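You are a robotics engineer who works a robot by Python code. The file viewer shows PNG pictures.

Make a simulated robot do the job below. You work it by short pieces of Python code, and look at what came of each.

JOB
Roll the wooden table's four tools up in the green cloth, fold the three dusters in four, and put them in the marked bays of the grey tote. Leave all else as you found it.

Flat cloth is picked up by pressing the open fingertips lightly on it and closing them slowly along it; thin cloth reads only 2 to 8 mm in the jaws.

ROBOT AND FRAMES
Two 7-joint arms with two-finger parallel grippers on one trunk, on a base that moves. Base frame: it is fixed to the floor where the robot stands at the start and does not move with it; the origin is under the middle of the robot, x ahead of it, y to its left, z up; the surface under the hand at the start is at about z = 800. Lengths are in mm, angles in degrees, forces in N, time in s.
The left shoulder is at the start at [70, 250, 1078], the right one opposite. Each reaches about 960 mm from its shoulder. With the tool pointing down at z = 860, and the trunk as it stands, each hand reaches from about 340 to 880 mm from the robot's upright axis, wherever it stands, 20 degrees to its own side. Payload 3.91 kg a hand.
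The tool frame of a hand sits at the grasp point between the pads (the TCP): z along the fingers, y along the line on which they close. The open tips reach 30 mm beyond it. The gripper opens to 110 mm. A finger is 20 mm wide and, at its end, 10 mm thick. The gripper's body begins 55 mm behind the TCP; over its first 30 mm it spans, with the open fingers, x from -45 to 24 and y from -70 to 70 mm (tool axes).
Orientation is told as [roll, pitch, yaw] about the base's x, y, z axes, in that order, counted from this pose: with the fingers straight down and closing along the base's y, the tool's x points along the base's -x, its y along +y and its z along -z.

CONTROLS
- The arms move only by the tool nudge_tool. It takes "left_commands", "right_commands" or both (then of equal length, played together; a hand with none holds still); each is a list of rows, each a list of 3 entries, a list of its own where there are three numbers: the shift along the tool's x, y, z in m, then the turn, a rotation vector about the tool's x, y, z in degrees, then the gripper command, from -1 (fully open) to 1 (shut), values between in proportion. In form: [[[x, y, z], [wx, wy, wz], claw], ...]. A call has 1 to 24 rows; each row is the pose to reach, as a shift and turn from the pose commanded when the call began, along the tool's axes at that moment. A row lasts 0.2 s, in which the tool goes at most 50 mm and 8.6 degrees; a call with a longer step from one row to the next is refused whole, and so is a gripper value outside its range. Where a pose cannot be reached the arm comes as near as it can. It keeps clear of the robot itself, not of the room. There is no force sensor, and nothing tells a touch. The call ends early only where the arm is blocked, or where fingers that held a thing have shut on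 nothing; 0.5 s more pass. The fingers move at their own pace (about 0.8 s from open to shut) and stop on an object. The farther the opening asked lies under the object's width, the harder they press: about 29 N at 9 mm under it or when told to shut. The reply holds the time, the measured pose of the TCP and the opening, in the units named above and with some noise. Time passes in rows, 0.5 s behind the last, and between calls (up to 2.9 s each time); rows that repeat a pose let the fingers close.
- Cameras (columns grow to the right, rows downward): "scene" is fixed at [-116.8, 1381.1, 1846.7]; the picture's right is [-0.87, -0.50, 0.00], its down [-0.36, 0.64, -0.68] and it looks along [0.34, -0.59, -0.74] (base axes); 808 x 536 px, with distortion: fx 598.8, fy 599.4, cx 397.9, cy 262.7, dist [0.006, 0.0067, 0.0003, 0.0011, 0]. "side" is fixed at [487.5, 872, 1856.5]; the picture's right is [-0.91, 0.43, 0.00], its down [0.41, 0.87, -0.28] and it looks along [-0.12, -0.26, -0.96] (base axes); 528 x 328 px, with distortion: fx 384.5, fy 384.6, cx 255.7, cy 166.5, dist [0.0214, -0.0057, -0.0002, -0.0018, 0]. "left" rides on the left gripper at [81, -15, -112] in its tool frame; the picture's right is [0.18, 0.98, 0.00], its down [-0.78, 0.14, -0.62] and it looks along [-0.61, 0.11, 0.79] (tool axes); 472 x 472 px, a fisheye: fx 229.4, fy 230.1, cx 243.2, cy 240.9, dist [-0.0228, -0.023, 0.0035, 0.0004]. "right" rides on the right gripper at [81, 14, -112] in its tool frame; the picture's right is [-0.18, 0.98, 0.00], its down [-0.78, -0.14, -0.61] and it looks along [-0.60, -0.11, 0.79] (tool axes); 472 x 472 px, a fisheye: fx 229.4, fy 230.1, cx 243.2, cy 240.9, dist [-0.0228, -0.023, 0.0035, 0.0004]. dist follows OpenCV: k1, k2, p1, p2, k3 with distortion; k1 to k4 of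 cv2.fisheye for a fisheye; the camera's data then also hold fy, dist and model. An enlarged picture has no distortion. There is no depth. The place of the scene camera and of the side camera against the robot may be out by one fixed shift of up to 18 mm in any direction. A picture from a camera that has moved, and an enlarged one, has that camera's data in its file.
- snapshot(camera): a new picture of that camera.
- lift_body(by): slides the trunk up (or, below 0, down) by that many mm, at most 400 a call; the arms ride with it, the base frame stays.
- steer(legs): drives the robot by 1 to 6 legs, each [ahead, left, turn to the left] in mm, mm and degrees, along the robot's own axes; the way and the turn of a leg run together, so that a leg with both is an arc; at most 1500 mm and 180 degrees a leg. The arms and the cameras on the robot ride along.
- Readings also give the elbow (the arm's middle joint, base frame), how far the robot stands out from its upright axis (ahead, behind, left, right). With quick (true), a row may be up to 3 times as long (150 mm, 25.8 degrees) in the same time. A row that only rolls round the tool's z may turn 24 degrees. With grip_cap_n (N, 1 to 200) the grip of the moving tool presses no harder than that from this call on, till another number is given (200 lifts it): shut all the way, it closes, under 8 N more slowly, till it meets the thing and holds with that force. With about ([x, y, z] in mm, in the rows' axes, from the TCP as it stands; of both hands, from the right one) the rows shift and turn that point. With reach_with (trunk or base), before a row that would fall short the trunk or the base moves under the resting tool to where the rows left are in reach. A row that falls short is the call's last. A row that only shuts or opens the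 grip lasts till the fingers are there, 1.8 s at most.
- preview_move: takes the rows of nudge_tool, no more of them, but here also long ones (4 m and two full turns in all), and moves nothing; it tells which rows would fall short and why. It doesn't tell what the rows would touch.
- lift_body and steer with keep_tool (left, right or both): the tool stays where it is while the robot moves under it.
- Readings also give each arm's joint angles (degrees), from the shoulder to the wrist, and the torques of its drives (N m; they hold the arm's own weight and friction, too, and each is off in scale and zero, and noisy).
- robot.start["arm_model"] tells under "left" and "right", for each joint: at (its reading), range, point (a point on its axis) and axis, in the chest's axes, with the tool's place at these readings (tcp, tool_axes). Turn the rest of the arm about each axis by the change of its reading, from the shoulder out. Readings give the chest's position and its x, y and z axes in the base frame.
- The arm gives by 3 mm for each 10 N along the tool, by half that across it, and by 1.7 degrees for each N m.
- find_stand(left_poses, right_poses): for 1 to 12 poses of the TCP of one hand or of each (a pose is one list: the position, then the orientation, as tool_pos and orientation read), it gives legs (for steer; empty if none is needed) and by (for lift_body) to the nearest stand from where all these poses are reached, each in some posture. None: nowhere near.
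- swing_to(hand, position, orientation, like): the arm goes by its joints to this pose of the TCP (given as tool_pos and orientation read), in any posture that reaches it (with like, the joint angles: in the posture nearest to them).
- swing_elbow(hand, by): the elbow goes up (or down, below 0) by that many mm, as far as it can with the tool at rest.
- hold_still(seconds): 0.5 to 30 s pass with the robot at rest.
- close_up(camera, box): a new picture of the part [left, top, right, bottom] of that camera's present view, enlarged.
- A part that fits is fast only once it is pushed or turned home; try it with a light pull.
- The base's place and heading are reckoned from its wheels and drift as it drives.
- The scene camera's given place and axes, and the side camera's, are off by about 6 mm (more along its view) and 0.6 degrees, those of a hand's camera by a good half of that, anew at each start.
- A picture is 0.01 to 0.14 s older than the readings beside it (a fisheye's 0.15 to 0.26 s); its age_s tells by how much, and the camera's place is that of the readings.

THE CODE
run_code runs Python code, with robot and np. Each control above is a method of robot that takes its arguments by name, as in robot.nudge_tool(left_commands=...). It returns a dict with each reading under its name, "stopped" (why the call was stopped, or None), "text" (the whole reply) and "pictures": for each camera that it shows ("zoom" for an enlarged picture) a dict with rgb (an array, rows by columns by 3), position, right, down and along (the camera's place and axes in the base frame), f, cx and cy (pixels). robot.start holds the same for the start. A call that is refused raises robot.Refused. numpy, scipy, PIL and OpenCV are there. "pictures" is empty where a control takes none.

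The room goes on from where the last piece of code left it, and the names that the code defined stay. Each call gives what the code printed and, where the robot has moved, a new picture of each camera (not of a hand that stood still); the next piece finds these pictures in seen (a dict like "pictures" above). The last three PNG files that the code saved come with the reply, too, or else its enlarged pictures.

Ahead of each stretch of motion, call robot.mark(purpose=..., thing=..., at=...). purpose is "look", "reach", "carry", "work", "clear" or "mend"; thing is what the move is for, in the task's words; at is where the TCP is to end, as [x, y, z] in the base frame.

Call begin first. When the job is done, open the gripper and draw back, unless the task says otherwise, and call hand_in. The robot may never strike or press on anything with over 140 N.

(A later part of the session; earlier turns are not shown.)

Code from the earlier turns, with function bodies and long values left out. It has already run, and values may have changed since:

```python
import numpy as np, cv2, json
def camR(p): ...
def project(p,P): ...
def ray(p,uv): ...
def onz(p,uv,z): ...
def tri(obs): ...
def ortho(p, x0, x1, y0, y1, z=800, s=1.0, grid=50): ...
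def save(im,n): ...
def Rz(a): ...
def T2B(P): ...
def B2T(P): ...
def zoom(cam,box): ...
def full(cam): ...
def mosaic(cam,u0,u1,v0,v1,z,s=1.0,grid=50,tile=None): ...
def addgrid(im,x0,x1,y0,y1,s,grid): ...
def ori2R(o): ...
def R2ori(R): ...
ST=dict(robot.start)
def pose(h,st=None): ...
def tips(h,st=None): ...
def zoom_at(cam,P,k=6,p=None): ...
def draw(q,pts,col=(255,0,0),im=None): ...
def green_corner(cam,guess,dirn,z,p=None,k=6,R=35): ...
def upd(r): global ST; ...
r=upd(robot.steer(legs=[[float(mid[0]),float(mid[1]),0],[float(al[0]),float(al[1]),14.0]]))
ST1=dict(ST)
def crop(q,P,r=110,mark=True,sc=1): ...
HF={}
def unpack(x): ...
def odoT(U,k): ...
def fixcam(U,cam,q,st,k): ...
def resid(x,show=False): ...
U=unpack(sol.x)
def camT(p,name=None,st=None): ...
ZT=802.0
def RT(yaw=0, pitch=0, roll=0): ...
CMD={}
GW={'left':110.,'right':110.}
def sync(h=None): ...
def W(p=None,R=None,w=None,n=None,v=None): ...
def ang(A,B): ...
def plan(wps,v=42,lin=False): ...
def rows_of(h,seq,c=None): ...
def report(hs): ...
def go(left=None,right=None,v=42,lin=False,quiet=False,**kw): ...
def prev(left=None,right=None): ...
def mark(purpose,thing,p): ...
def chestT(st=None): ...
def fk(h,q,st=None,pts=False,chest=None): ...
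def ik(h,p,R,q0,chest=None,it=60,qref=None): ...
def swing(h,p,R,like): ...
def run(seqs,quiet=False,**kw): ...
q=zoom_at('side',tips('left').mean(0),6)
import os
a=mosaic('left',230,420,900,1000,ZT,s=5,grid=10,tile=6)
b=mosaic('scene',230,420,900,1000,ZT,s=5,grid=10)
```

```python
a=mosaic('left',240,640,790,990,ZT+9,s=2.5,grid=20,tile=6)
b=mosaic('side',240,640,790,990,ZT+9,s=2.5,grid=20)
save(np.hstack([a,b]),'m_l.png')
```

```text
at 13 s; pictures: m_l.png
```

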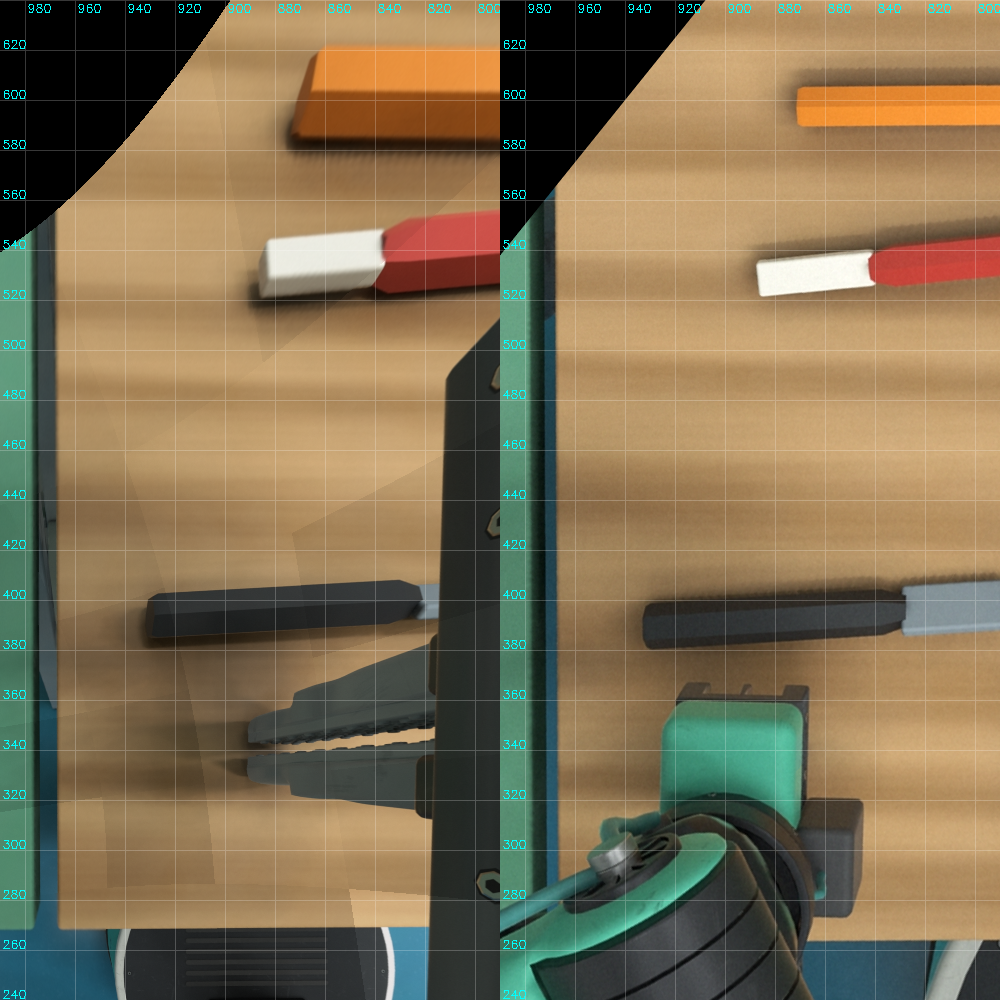

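```python
q=zoom_at('left',tips('left').mean(0)+[0,10,0],6); save(cv2.resize(q['rgb'],(944,944),interpolation=cv2.INTER_CUBIC),'a.png'); Q0=q; ST2=dict(ST)
p,R=pose('left'); print(R.T@(q['position']-p), camR(q)@R)
```

```text
[  80.78   -9.1  -107.49] [[ 0.18  0.98  0.01]
 [-0.77  0.15 -0.62]
 [-0.61  0.11  0.78]]
at 13 s; pictures: a.png
```

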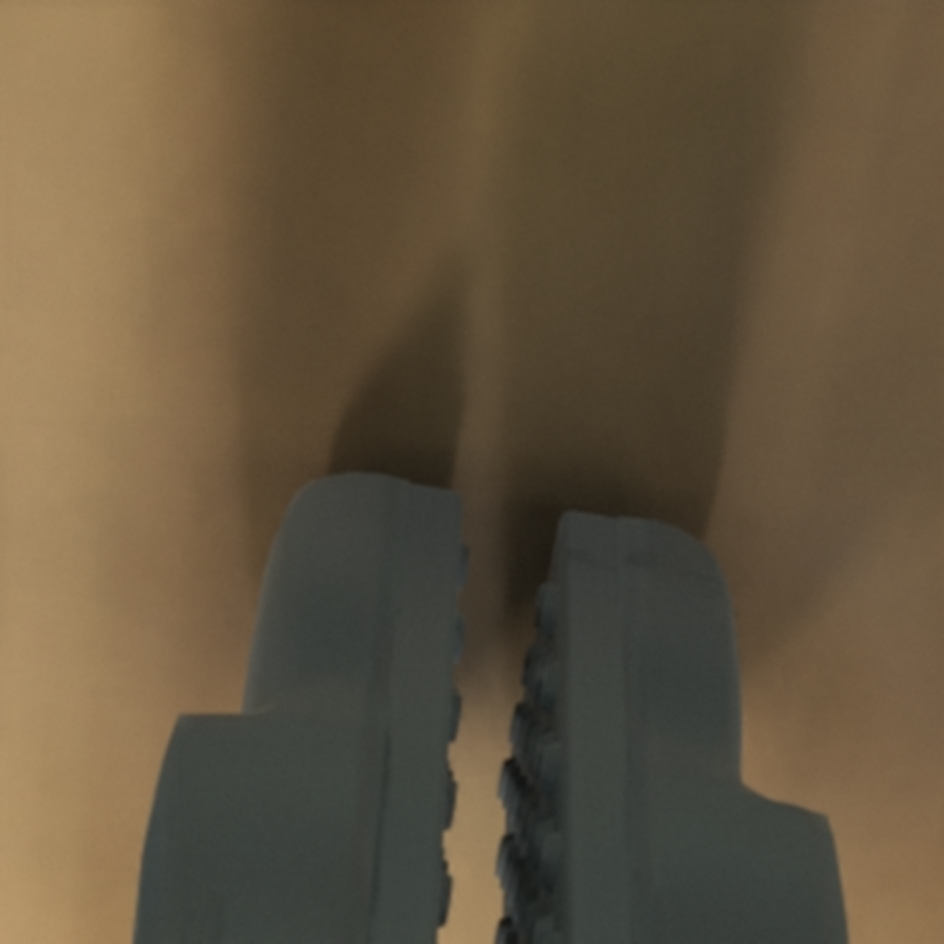

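```python
def tool_ray(q,uv,h,st):
    p,R=pose(h,st); return R.T@ray(q,uv)
qa=fixcam(U,'left',HF['left',0],ST1,1); qb=fixcam(U,'left',HF['left',1],ST1,1)
for (qo,uo,uc,s) in[(qa,(272,200),(461/2,490/2),-1),(qb,(200,187),(563/2,511/2),1)]:
    d1=tool_ray(qo,uo,'left',ST1); d0=tool_ray(Q0,uc,'left',ST2)
    t=np.linalg.lstsq(np.c_[d1,-d0],np.array([0,55.*s,0]),rcond=None)[0]
    print(s,'open',d1*t[0],'shut',d0*t[1])
p,R=pose('left'); print(Q0['position'],p)
```

```text
-1 open [-74.45 -47.1  145.89] shut [-74.47   7.9  145.88]
1 open [-74.62  69.48 146.43] shut [-74.93  14.49 146.27]
[331.18 959.48 944.21] [338.53 878.29 836.9 ]
at 13 s; pictures: none, as the robot has not moved
```

```python
mark('mend','black tool',[339.3,878.5,832.5])
go(left=[W([339.3,878.5,832.5],n=2)])
```

```text
t 13.5 rows 2
  left: at [339.4 877.5 833.1] err [ 0.1 -1.   0.6] ang 0.2 w 0.0 q [82.7, 67.5, -91.6, 131.3, 82.0, -85.4, -27.9] tq [13.59, 2.21, 9.12, 2.47, -0.07, 0.02, 0.03]
at 13 s; pictures: scene, left, side
```

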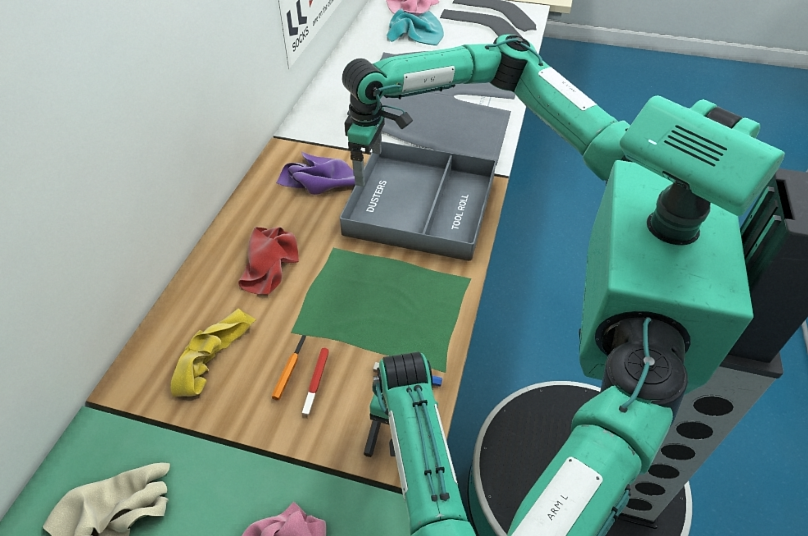

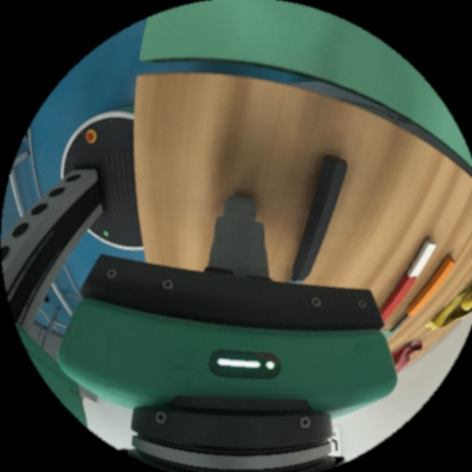

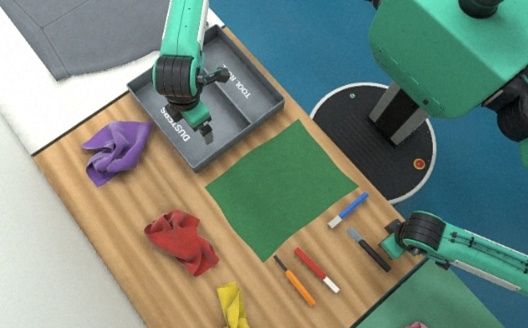

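```python
q=zoom_at('left',tips('left').mean(0)+[0,10,0],6); Q1=q; ST3=dict(ST)
q2=zoom_at('left',[392,925,810],6)
save(np.hstack([draw(q,tips('left')),q2['rgb']]),'a.png')
save(np.hstack([mosaic('left',360,430,780,950,ZT+9,s=4,grid=10,tile=6),mosaic('side',360,430,780,950,ZT+9,s=4,grid=10)]),'m_l.png')
q=zoom_at('scene',[392,900,810],6); save(q['rgb'],'b.png')
```

```text
at 13 s; pictures: a.png, m_l.png, b.png
```

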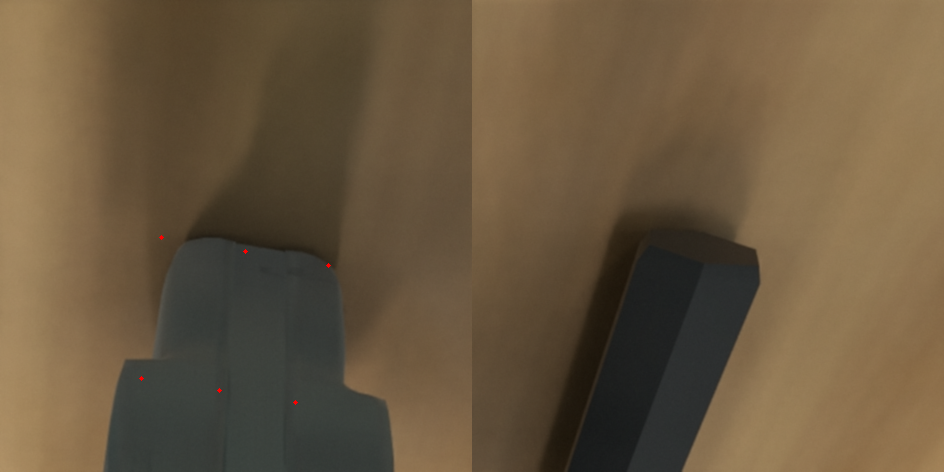

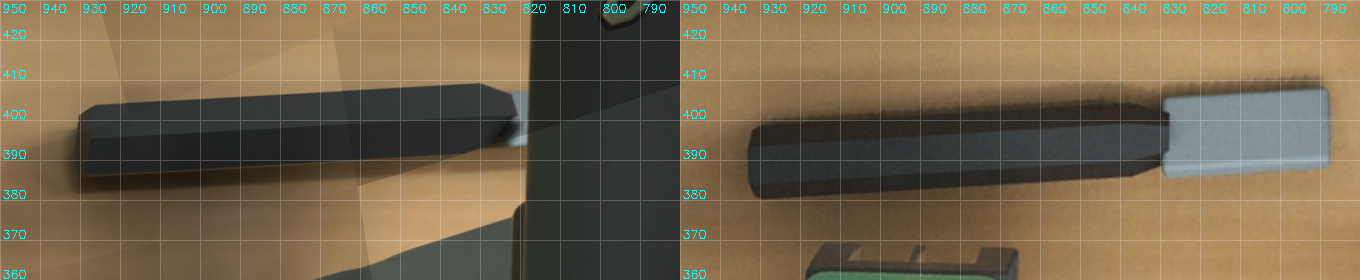

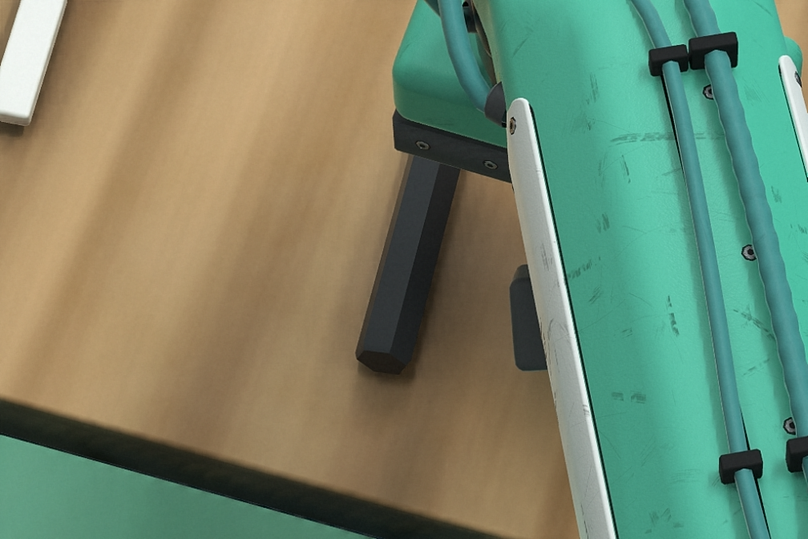

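```python
mark('mend','black tool',[397,861,834.5])
go(left=[W([345,877,866],None,10,n=3),W([397,861,872],RT(-86.6),50,n=3)])
save(mosaic('left',350,440,770,950,ZT+9,s=4,grid=10,tile=6),'m_l.png')
```

```text
t 15.9 rows 6
  left: at [397.6 860.5 871.7] err [ 0.6 -0.5 -0.3] ang 0.2 w 50.2 q [87.9, 60.3, -89.6, 122.2, 88.3, -89.4, -25.5] tq [17.6, 0.03, 10.96, 1.62, 0.19, -0.03, 0.16]
at 16 s; pictures: scene, left, side, m_l.png
```

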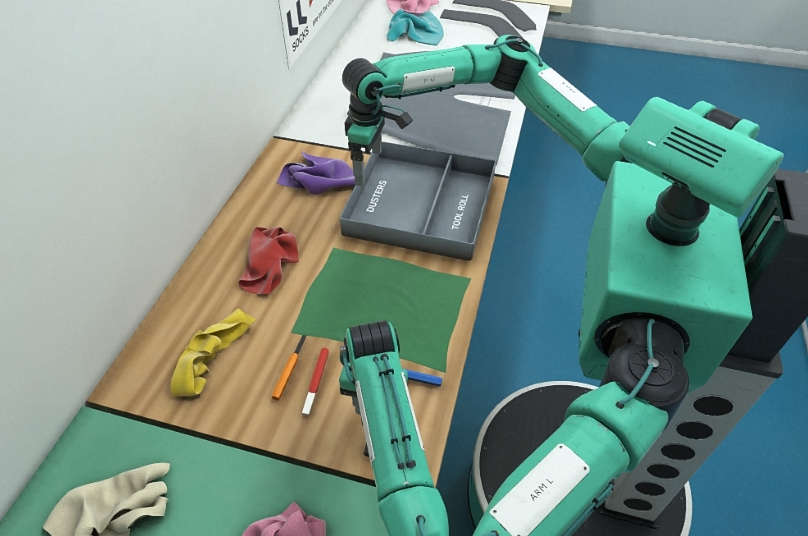

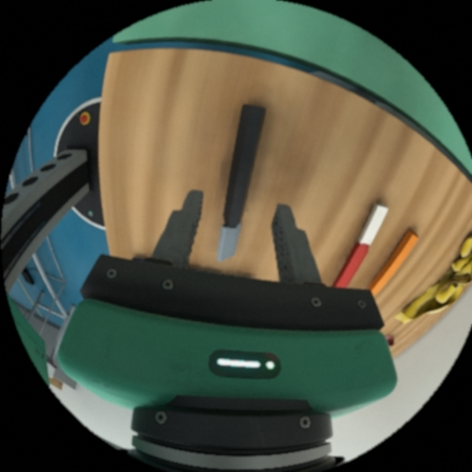

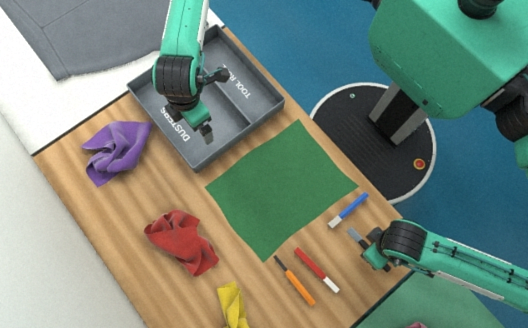

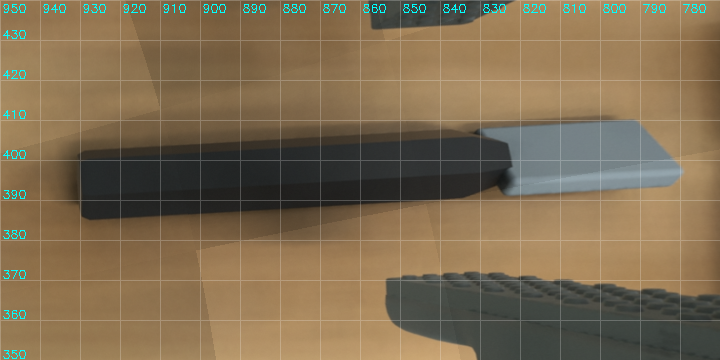

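```python
go(left=[W([395.7,861,848],None,38,n=2),W([395.7,861,834],None,38,n=2)])
q=zoom_at('left',tips('left').mean(0)+[0,10,0],3); save(q['rgb'],'a.png')
```

```text
t 17.1 rows 4
  left: at [395.9 860.8 834.3] err [ 0.2 -0.2  0.3] ang 0.3 w 38.2 q [84.0, 60.2, -91.2, 121.9, 84.1, -86.1, -25.4] tq [17.7, 1.12, 10.34, 2.54, 0.01, -0.01, 0.14]
at 17 s; pictures: scene, left, side, a.png
```

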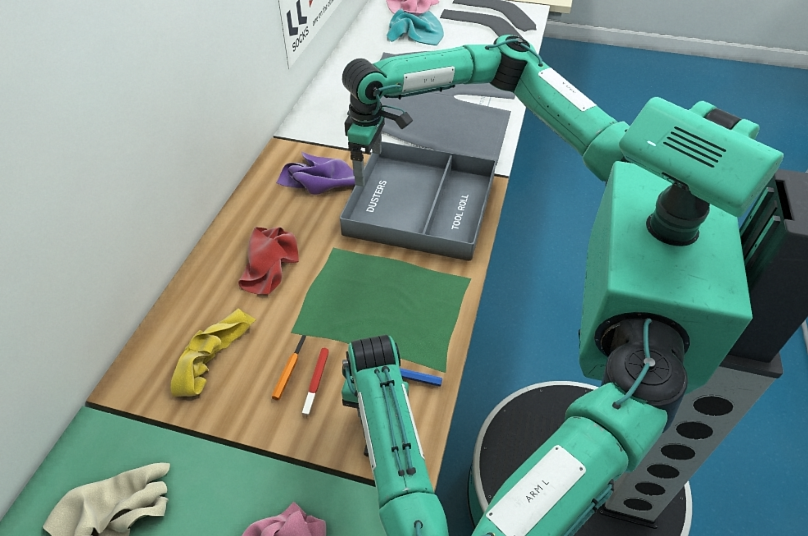

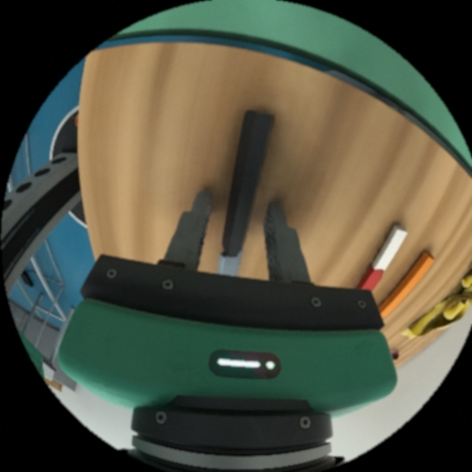

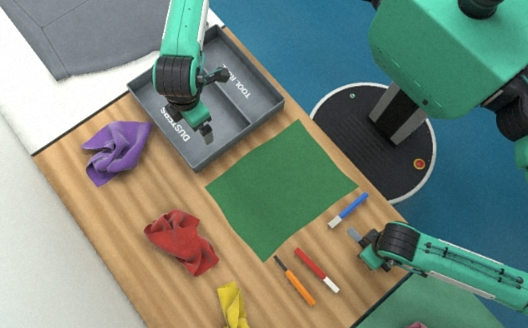

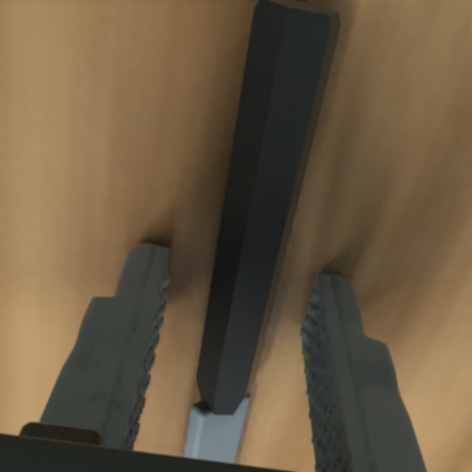

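```python
go(left=[W(w=21,n=1),W(w=13,n=2)],grip_cap_n=200)
q=zoom_at('left',tips('left').mean(0)+[0,10,0],3); save(q['rgb'],'a.png')
```

```text
t 18.3 rows 3
  left: at [395.7 860.7 834.3] err [-0.  -0.3  0.3] ang 0.2 w 17.0 q [84.0, 60.2, -91.2, 122.0, 84.0, -86.1, -25.3] tq [17.21, 0.32, 10.22, 2.06, 0.08, -0.08, 0.11]
at 18 s; pictures: scene, left, side, a.png
```

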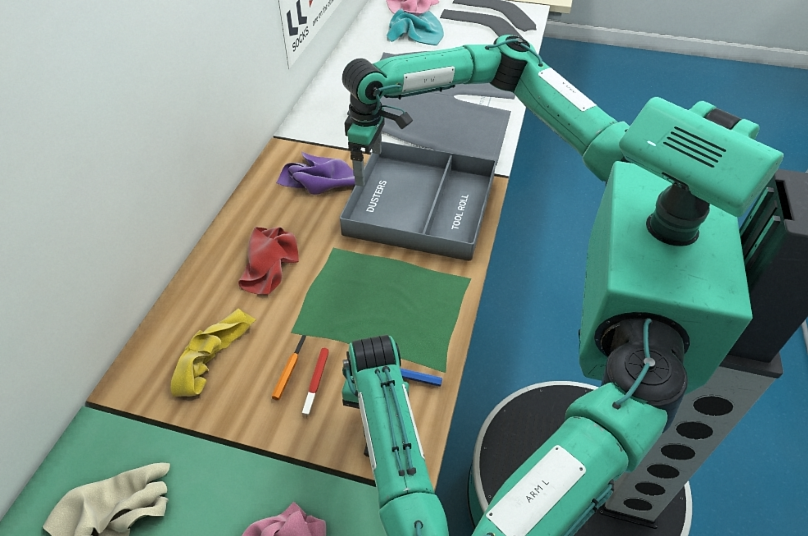

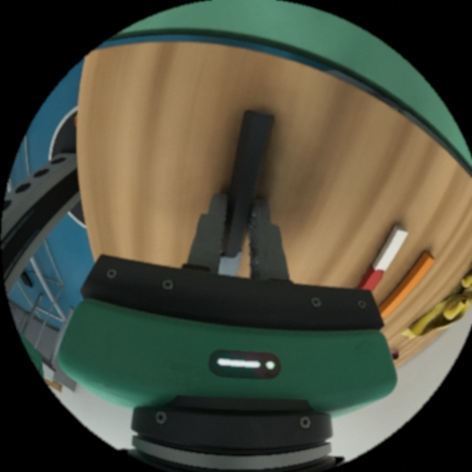

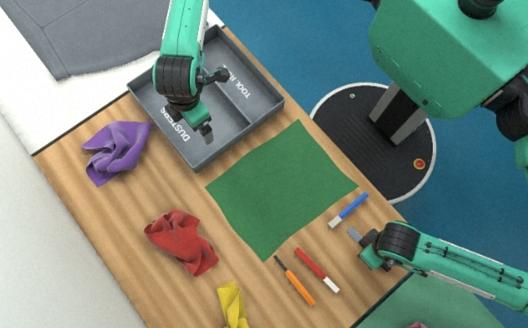

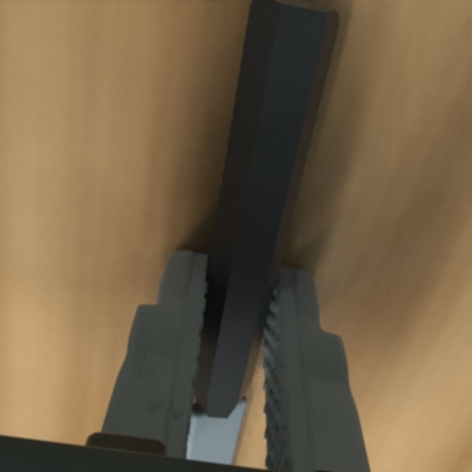

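```python
mark('carry','black tool onto the green cloth',[532,583,836.5])
go(left=[W([400,853,880],None,None,n=2),W([465,720,905],RT(-88.5)),W([529,590,875],RT(-90)),W([532,583,846],n=2),W([532,583,836.5],n=2)])
q=zoom_at('left',tips('left').mean(0)+[0,10,0],3); save(q['rgb'],'a.png')
save(np.hstack([mosaic('left',280,660,560,740,ZT+1.5,s=2.5,grid=20,tile=4),mosaic('side',280,660,430,740,ZT+1.5,s=2.5,grid=20)]),'m_l.png')
```

```text
t 22.2 rows 14
  left: at [532.3 583.6 836.7] err [0.3 0.6 0.2] ang 0.1 w 17.0 q [86.0, 14.8, -91.3, 84.2, 86.1, -87.1, -20.9] tq [28.26, -0.52, 11.49, 2.25, 0.15, -0.07, -0.05]
at 22 s; pictures: scene, left, side, a.png, m_l.png
```

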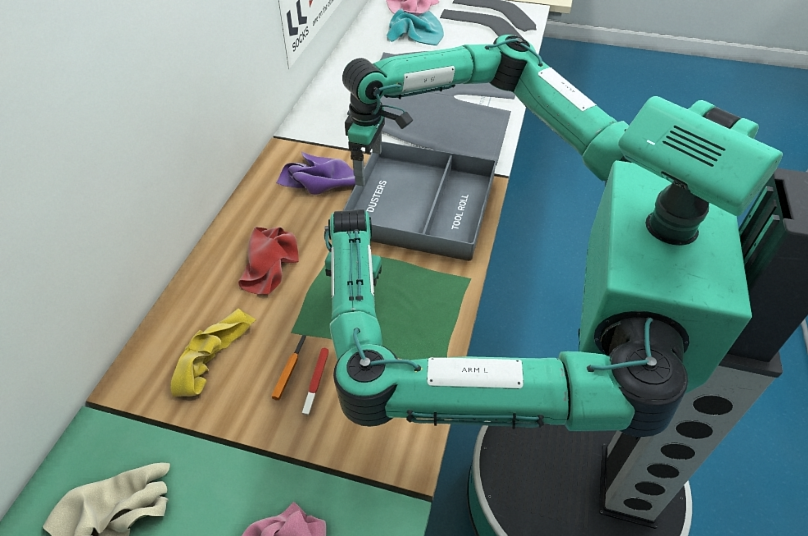

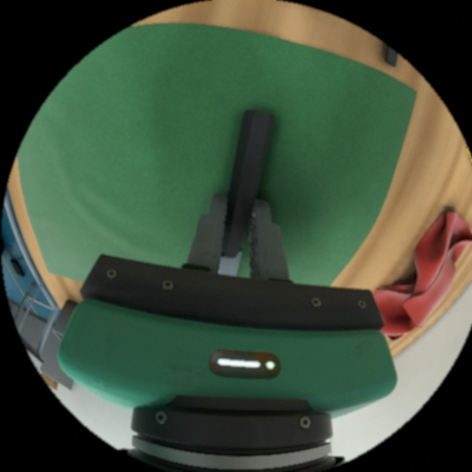

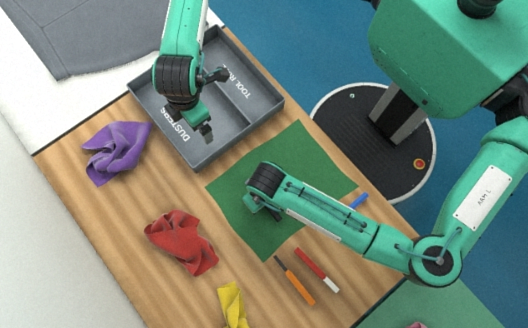

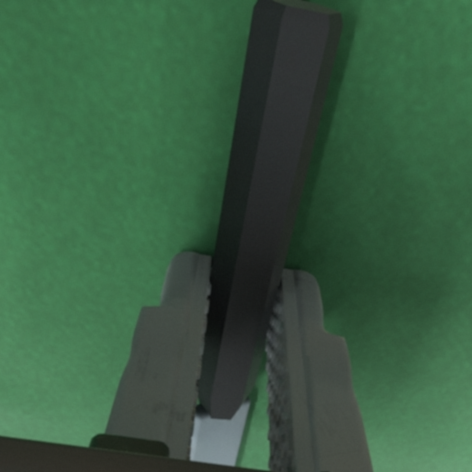

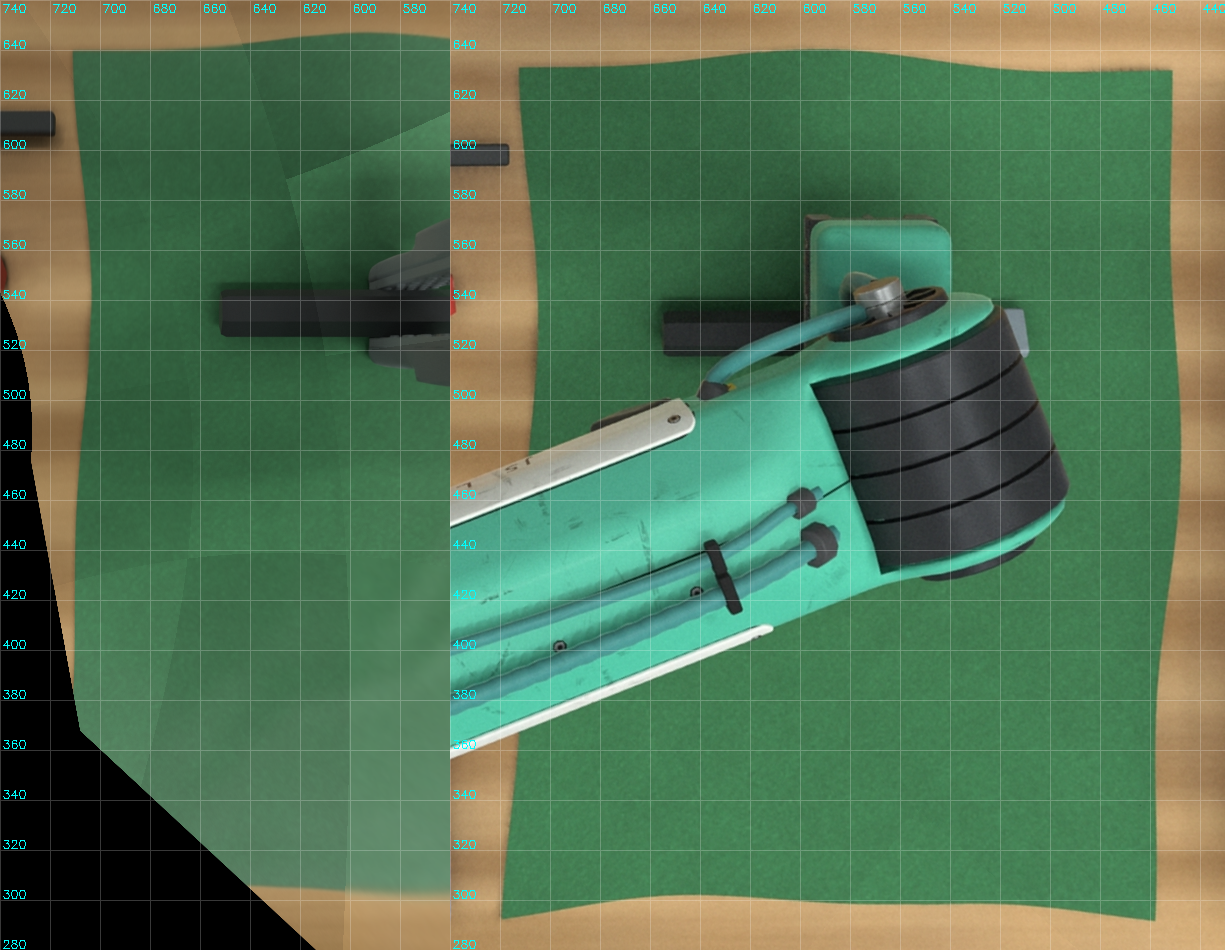

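```python
mark('clear','black tool',[532,590,880])
go(left=[W([532,583,837.5],None,25,n=1)],quiet=True)
mark('reach','red tool',[539.5,810,835])
go(left=[W([532,588,878],None,25,n=2),W([537,720,895],RT(-87),40),W([539.5,810,868],RT(-84.4),42,n=3)])
save(np.hstack([mosaic('left',490,630,700,900,ZT+9,s=3,grid=10,tile=4),mosaic('side',490,630,480,700,ZT+9,s=3,grid=10)]),'m_l.png')
```

```text
t 25.7 rows 9
  left: at [539.8 809.7 867.8] err [ 0.3 -0.3 -0.2] ang 0.1 w 42.8 q [87.6, 42.0, -89.1, 95.1, 88.0, -89.2, -31.8] tq [24.94, -0.49, 11.57, 0.92, 0.11, -0.06, 0.14]
at 26 s; pictures: scene, left, side, m_l.png
```

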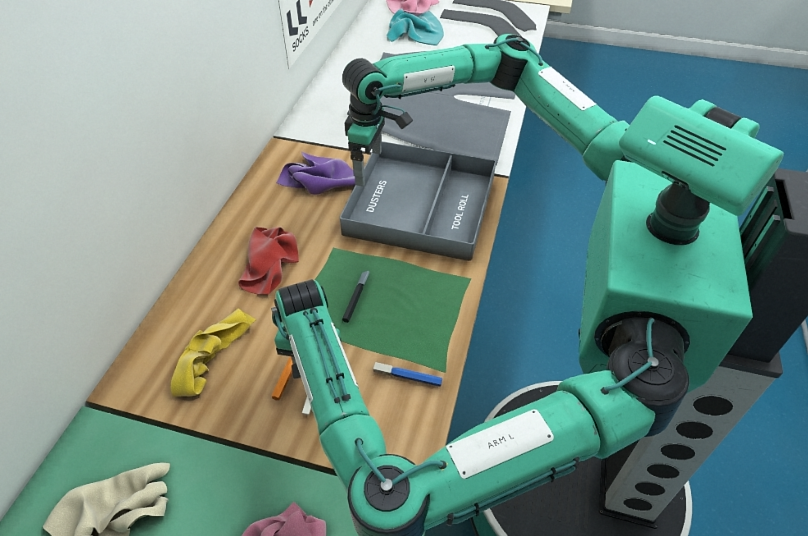

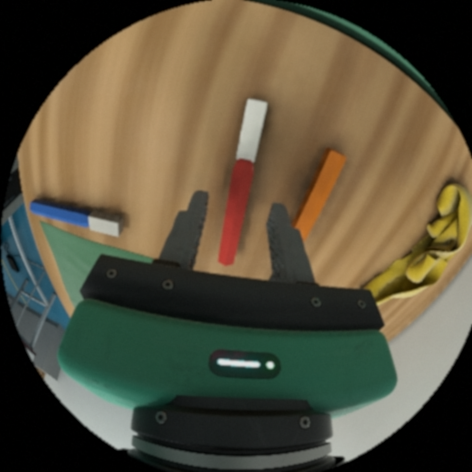

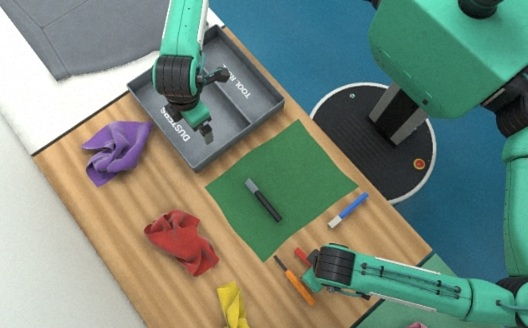

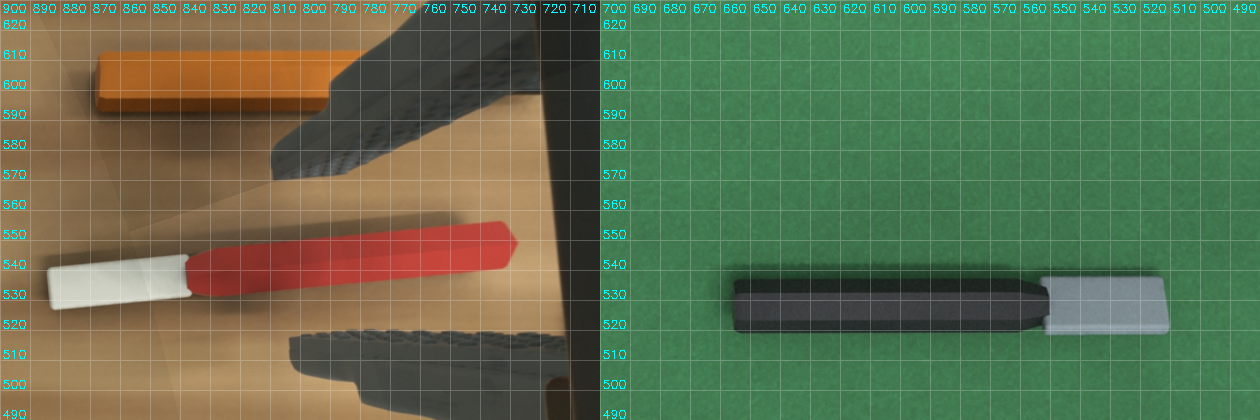

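```python
go(left=[W([539.6,809,848],None,38,n=2),W([539.6,809,835],None,38,n=2)],quiet=True)
q0=zoom_at('left',tips('left').mean(0)+[0,10,0],3)
go(left=[W(w=20,n=1),W(w=12.5,n=2)])
q=zoom_at('left',tips('left').mean(0)+[0,10,0],3); save(np.hstack([q0['rgb'],q['rgb']]),'a.png')
```

```text
t 27.9 rows 3
  left: at [539.6 808.1 834.9] err [ 0.  -0.9 -0.1] ang 0.2 w 17.0 q [84.7, 41.6, -89.9, 94.5, 85.8, -86.8, -31.9] tq [25.03, -0.26, 11.2, 2.28, 0.02, -0.1, 0.08]
at 28 s; pictures: scene, left, side, a.png
```

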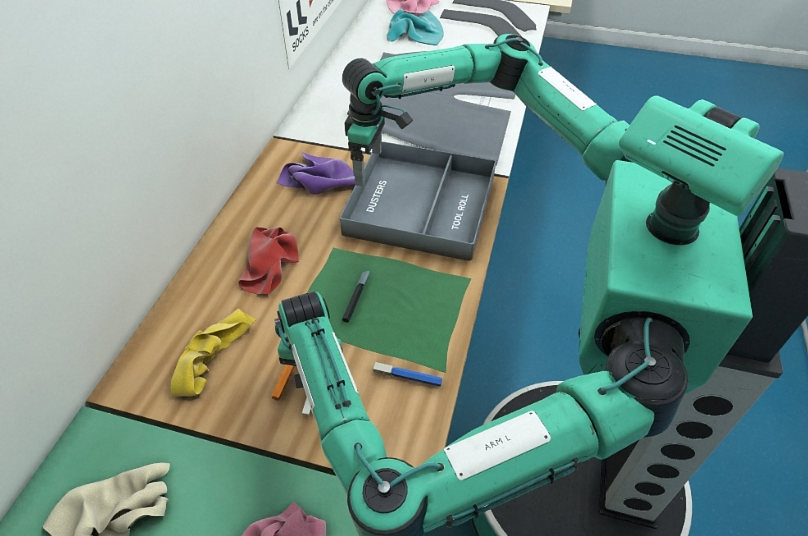

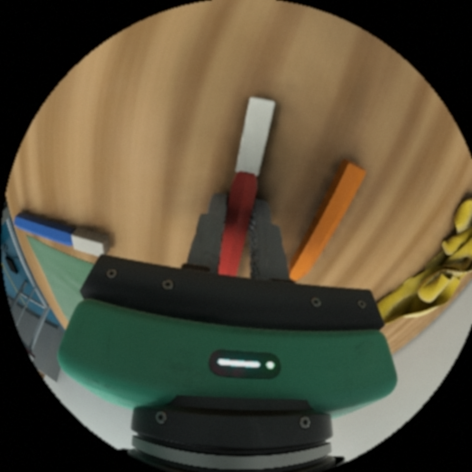

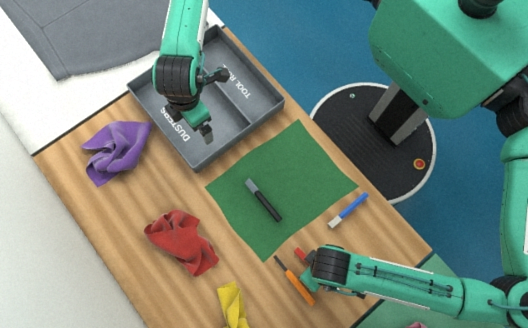

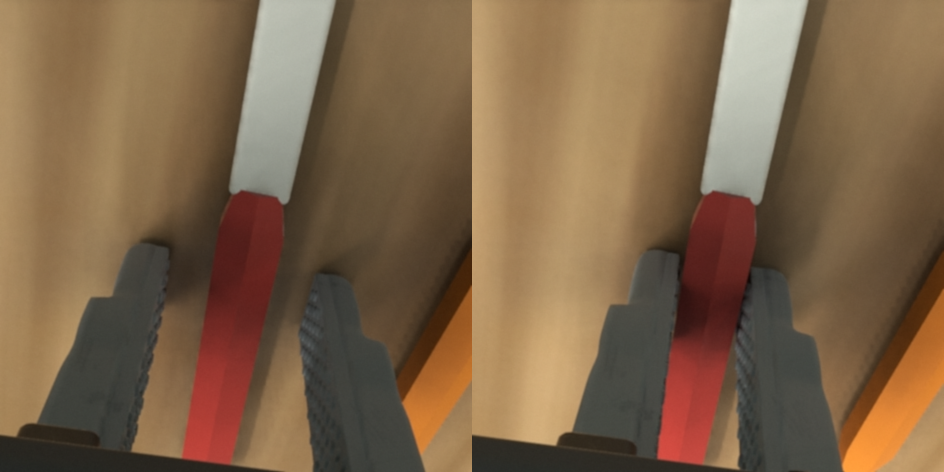

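```python
mark('carry','red tool onto the green cloth',[503,583,837.5])
go(left=[W([537,803,878],None,None,n=2),W([518,690,895],RT(-87.5)),W([501,589,872],RT(-90)),W([501,583,848],n=2),W([503,583,837.5],n=2)])
q=zoom_at('left',tips('left').mean(0)+[0,10,0],3)
mark('clear','red tool',[503,586,880])
go(left=[W(w=21,n=1)])
q1=zoom_at('left',tips('left').mean(0)+[0,10,0],3); save(np.hstack([q['rgb'],q1['rgb']]),'a.png')
mark('reach','orange tool',[602,792,835])
go(left=[W([503,585,878],None,21,n=2),W([560,705,895],RT(-90),38),W([602,792,868],RT(-89.6),42,n=3)])
save(np.hstack([mosaic('left',470,630,700,900,ZT+9,s=3,grid=10,tile=4),mosaic('side',470,630,480,700,ZT+9,s=3,grid=10)]),'m_l.png')
```

```text
t 31.3 rows 12
  left: at [502.5 583.  837.4] err [-0.5 -0.  -0.1] ang 0.2 w 17.0 q [85.6, 16.4, -91.2, 90.4, 85.3, -87.4, -16.2] tq [27.02, -0.11, 11.79, 2.26, 0.14, 0.02, 0.09]
t 31.9 rows 1
  left: at [503.1 583.3 837.4] err [ 0.1  0.3 -0.1] ang 0.1 w 21.0 q [85.6, 16.3, -91.2, 90.2, 85.4, -87.5, -16.4] tq [28.0, -1.75, 11.16, 1.85, 0.04, 0.01, 0.13]
t 34.6 rows 9
  left: at [602.  792.4 867.5] err [-0.   0.4 -0.5] ang 0.2 w 42.2 q [88.0, 34.0, -88.8, 80.8, 88.4, -89.5, -43.4] tq [28.48, -0.45, 11.38, 1.76, 0.05, -0.14, 0.14]
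at 35 s; pictures: scene, left, side, a.png, m_l.png
```

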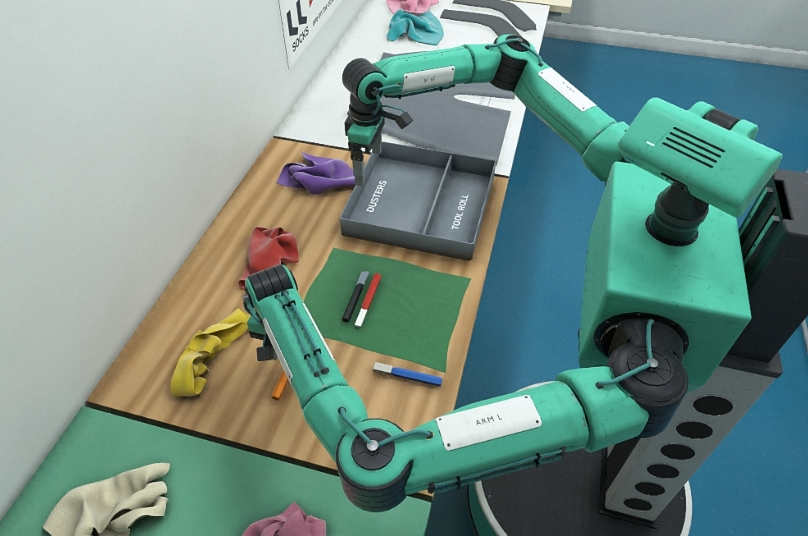

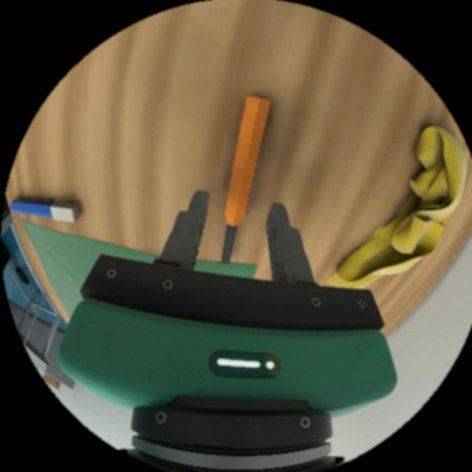

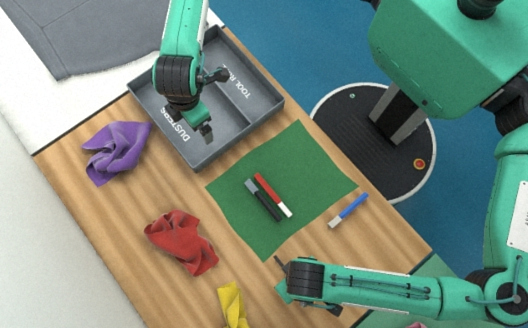

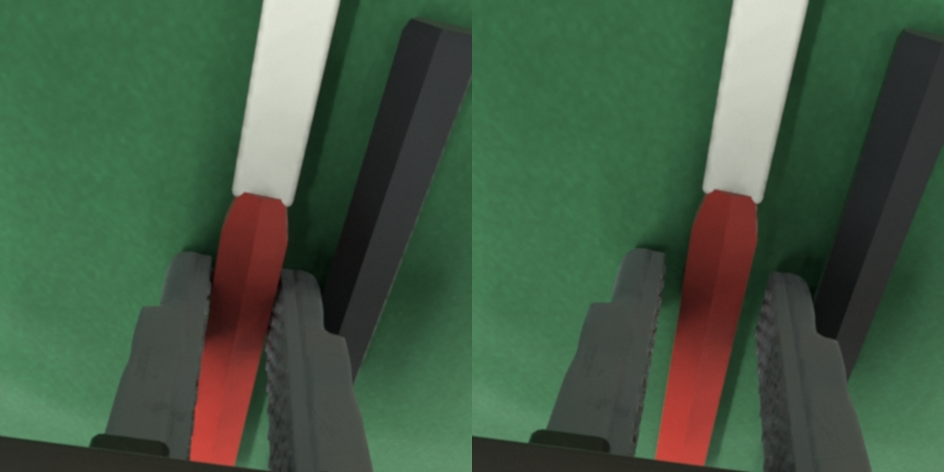

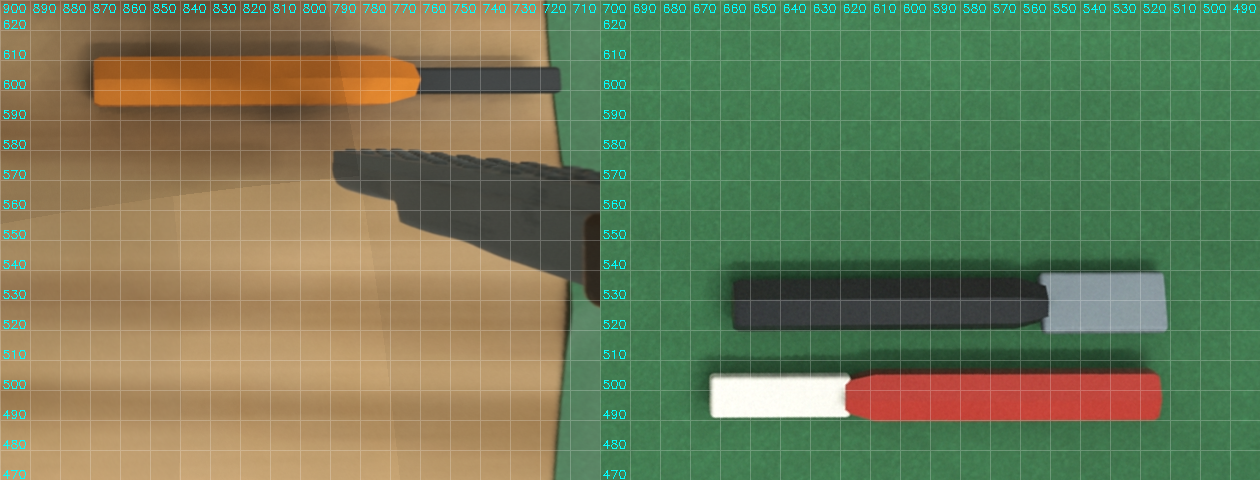

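```python
go(left=[W([601.5,794,848],RT(-89.8),38,n=2),W([601.5,794,835],None,38,n=2),W(w=20,n=1),W(w=12.5,n=2)])
assert ST['left_grip_width']>14
mark('carry','orange tool onto the green cloth',[487,587,837.5])
go(left=[W([596,788,878],None,None,n=2),W([530,690,895],RT(-90)),W([471,593,872]),W([470,587,846],n=2),W([474,587,839],n=1),W([487,587,838.5],n=3),W([486.5,587,837.5],n=1)])
q=zoom_at('left',tips('left').mean(0)+[10,10,0],2); save(q['rgb'],'a.png')
```

```text
t 36.7 rows 7
  left: at [601.2 794.1 834.9] err [-0.3  0.1 -0.1] ang 0.3 w 17.0 q [85.2, 34.1, -89.4, 80.6, 86.4, -87.1, -44.0] tq [27.38, 0.53, 11.64, 1.92, 0.09, -0.15, 0.03]
t 40.7 rows 15
  left: at [487.  587.  837.6] err [0.5 0.  0.1] ang 0.2 w 17.0 q [86.4, 17.5, -91.5, 93.7, 86.1, -87.7, -14.2] tq [26.58, -1.08, 11.78, 2.37, 0.13, 0.06, 0.03]
at 41 s; pictures: scene, left, side, a.png
```

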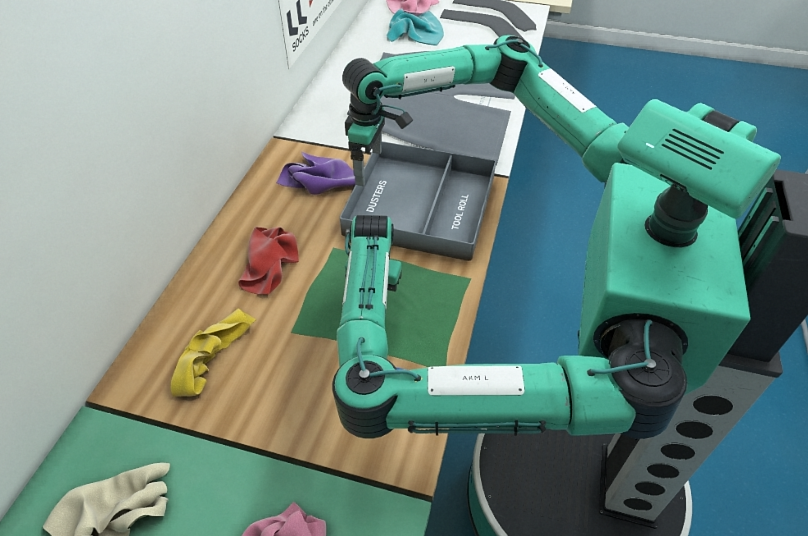

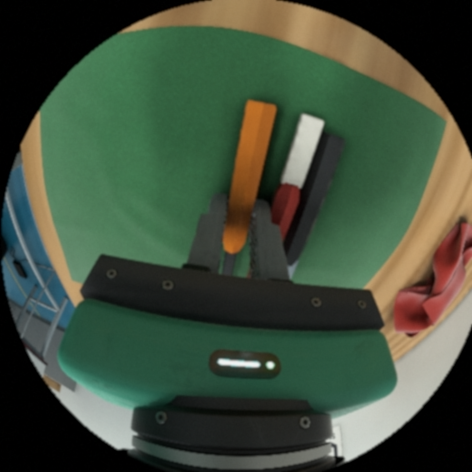

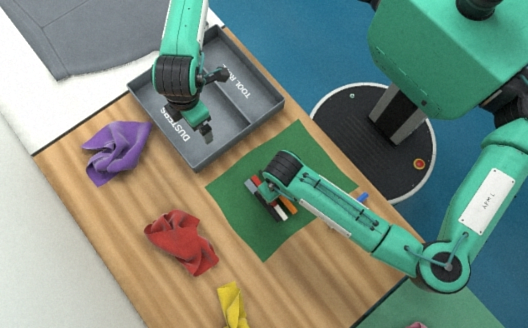

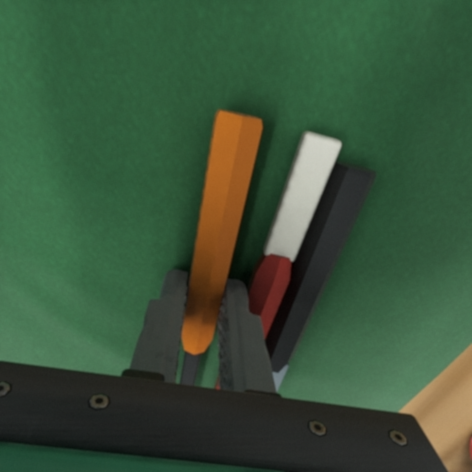

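```python
mark('clear','orange tool',[486,590,880])
go(left=[W([486,587,837.5],w=21,n=1)],quiet=True)
mark('reach','blue tool',[367,746,835])
go(left=[W([486,589,878],None,21,n=2),W([425,670,892],RT(-45),36),W([367,746,868],RT(1),42)])
save(np.hstack([mosaic('left',280,450,700,800,ZT+9,s=3,grid=10,tile=4),mosaic('side',420,590,480,700,ZT+9,s=3,grid=10)]),'m_l.png')
save(zoom_at('scene',[505,600,810],6)['rgb'],'b.png')
```

```text
t 45.3 rows 14
  left: at [367.1 746.9 868.3] err [0.1 0.9 0.3] ang 0.1 w 42.0 q [87.3, 45.1, -88.9, 125.9, 87.8, -90.4, 81.3] tq [20.55, -1.19, 10.06, 1.54, 0.08, 0.0, 0.09]
at 45 s; pictures: scene, left, side, m_l.png, b.png
```

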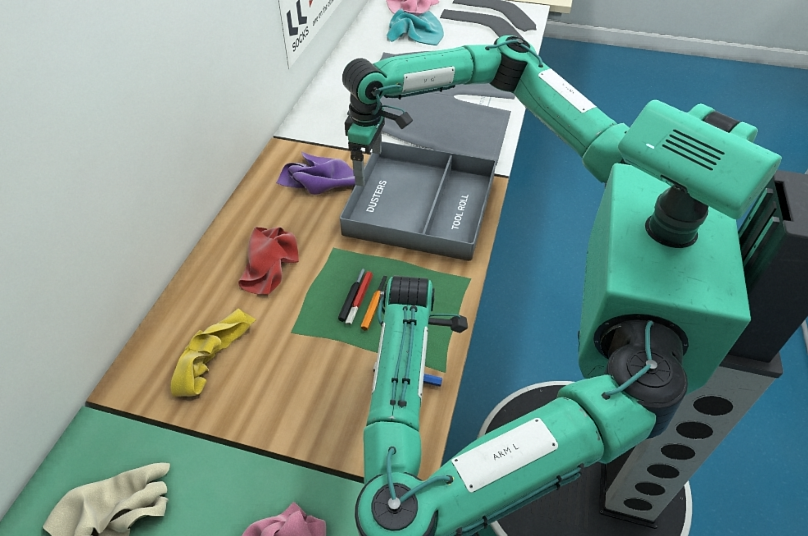

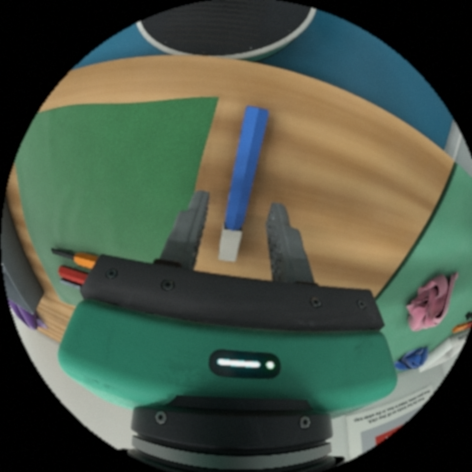

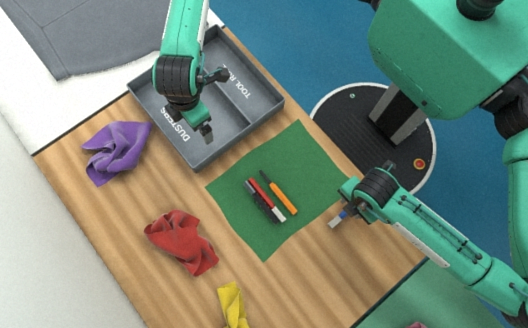

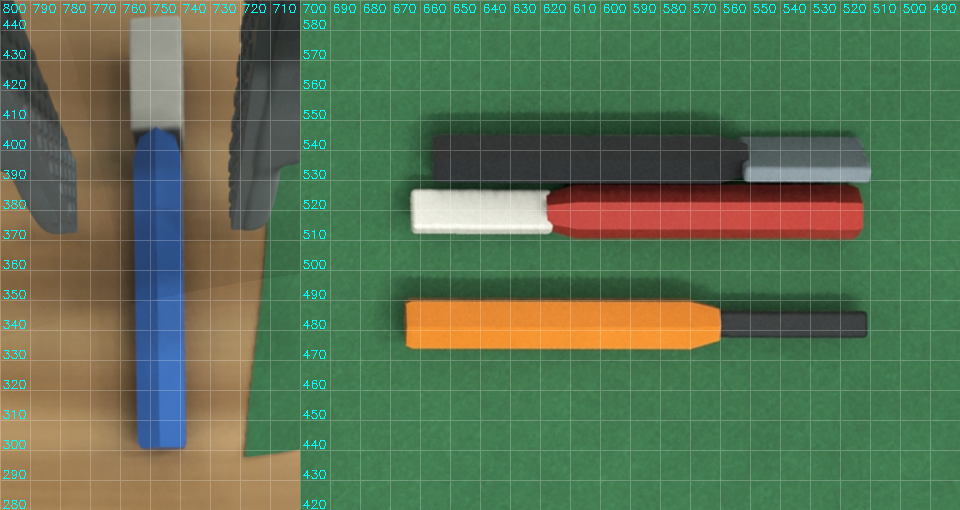

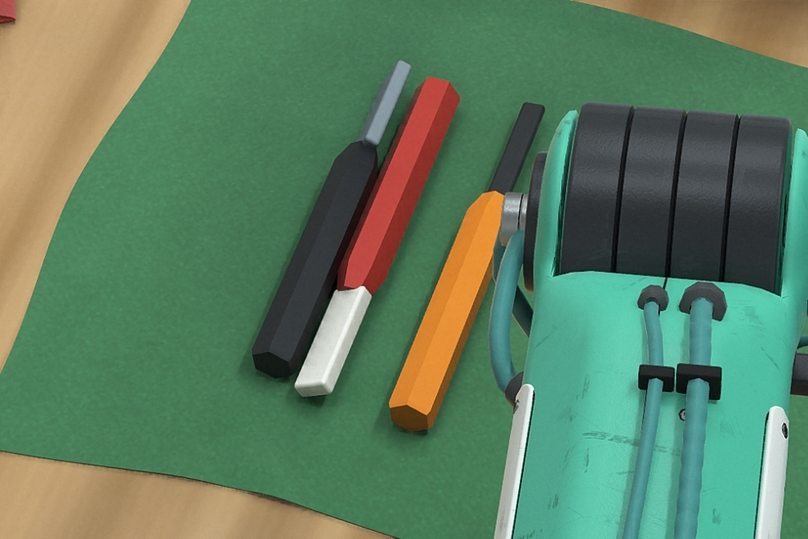

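```python
go(left=[W([368.5,747,848],RT(1),38,n=2),W([368.5,747,835],None,38,n=2),W(w=20,n=1),W(w=12.5,n=2)])
assert ST['left_grip_width']>14
mark('carry','blue tool onto the green cloth',[476,586,837.5])
go(left=[W([370,743,876],RT(-5),None,n=2),W([412,665,888],RT(-50)),W([453,590,868],RT(-90)),W([454,586,846],n=2),W([458,586,839],n=1),W([476,586,838.5],n=5),W([475.5,586,837.5],n=1)])
q=zoom_at('left',tips('left').mean(0)+[20,10,0],2); save(q['rgb'],'a.png')
```

```text
t 47.4 rows 7
  left: at [369.1 746.8 834.8] err [ 0.6 -0.2 -0.2] ang 0.2 w 17.0 q [84.4, 45.0, -91.8, 125.0, 83.4, -87.6, 80.8] tq [21.02, -0.56, 10.45, 2.16, 0.14, -0.11, 0.14]
t 52.8 rows 22
  left: at [475.  586.7 837.1] err [-0.5  0.7 -0.4] ang 0.3 w 17.0 q [85.9, 17.9, -91.0, 95.8, 85.8, -88.3, -12.4] tq [26.38, -0.74, 11.69, 2.31, 0.05, 0.01, 0.04]
at 53 s; pictures: scene, left, side, a.png
```

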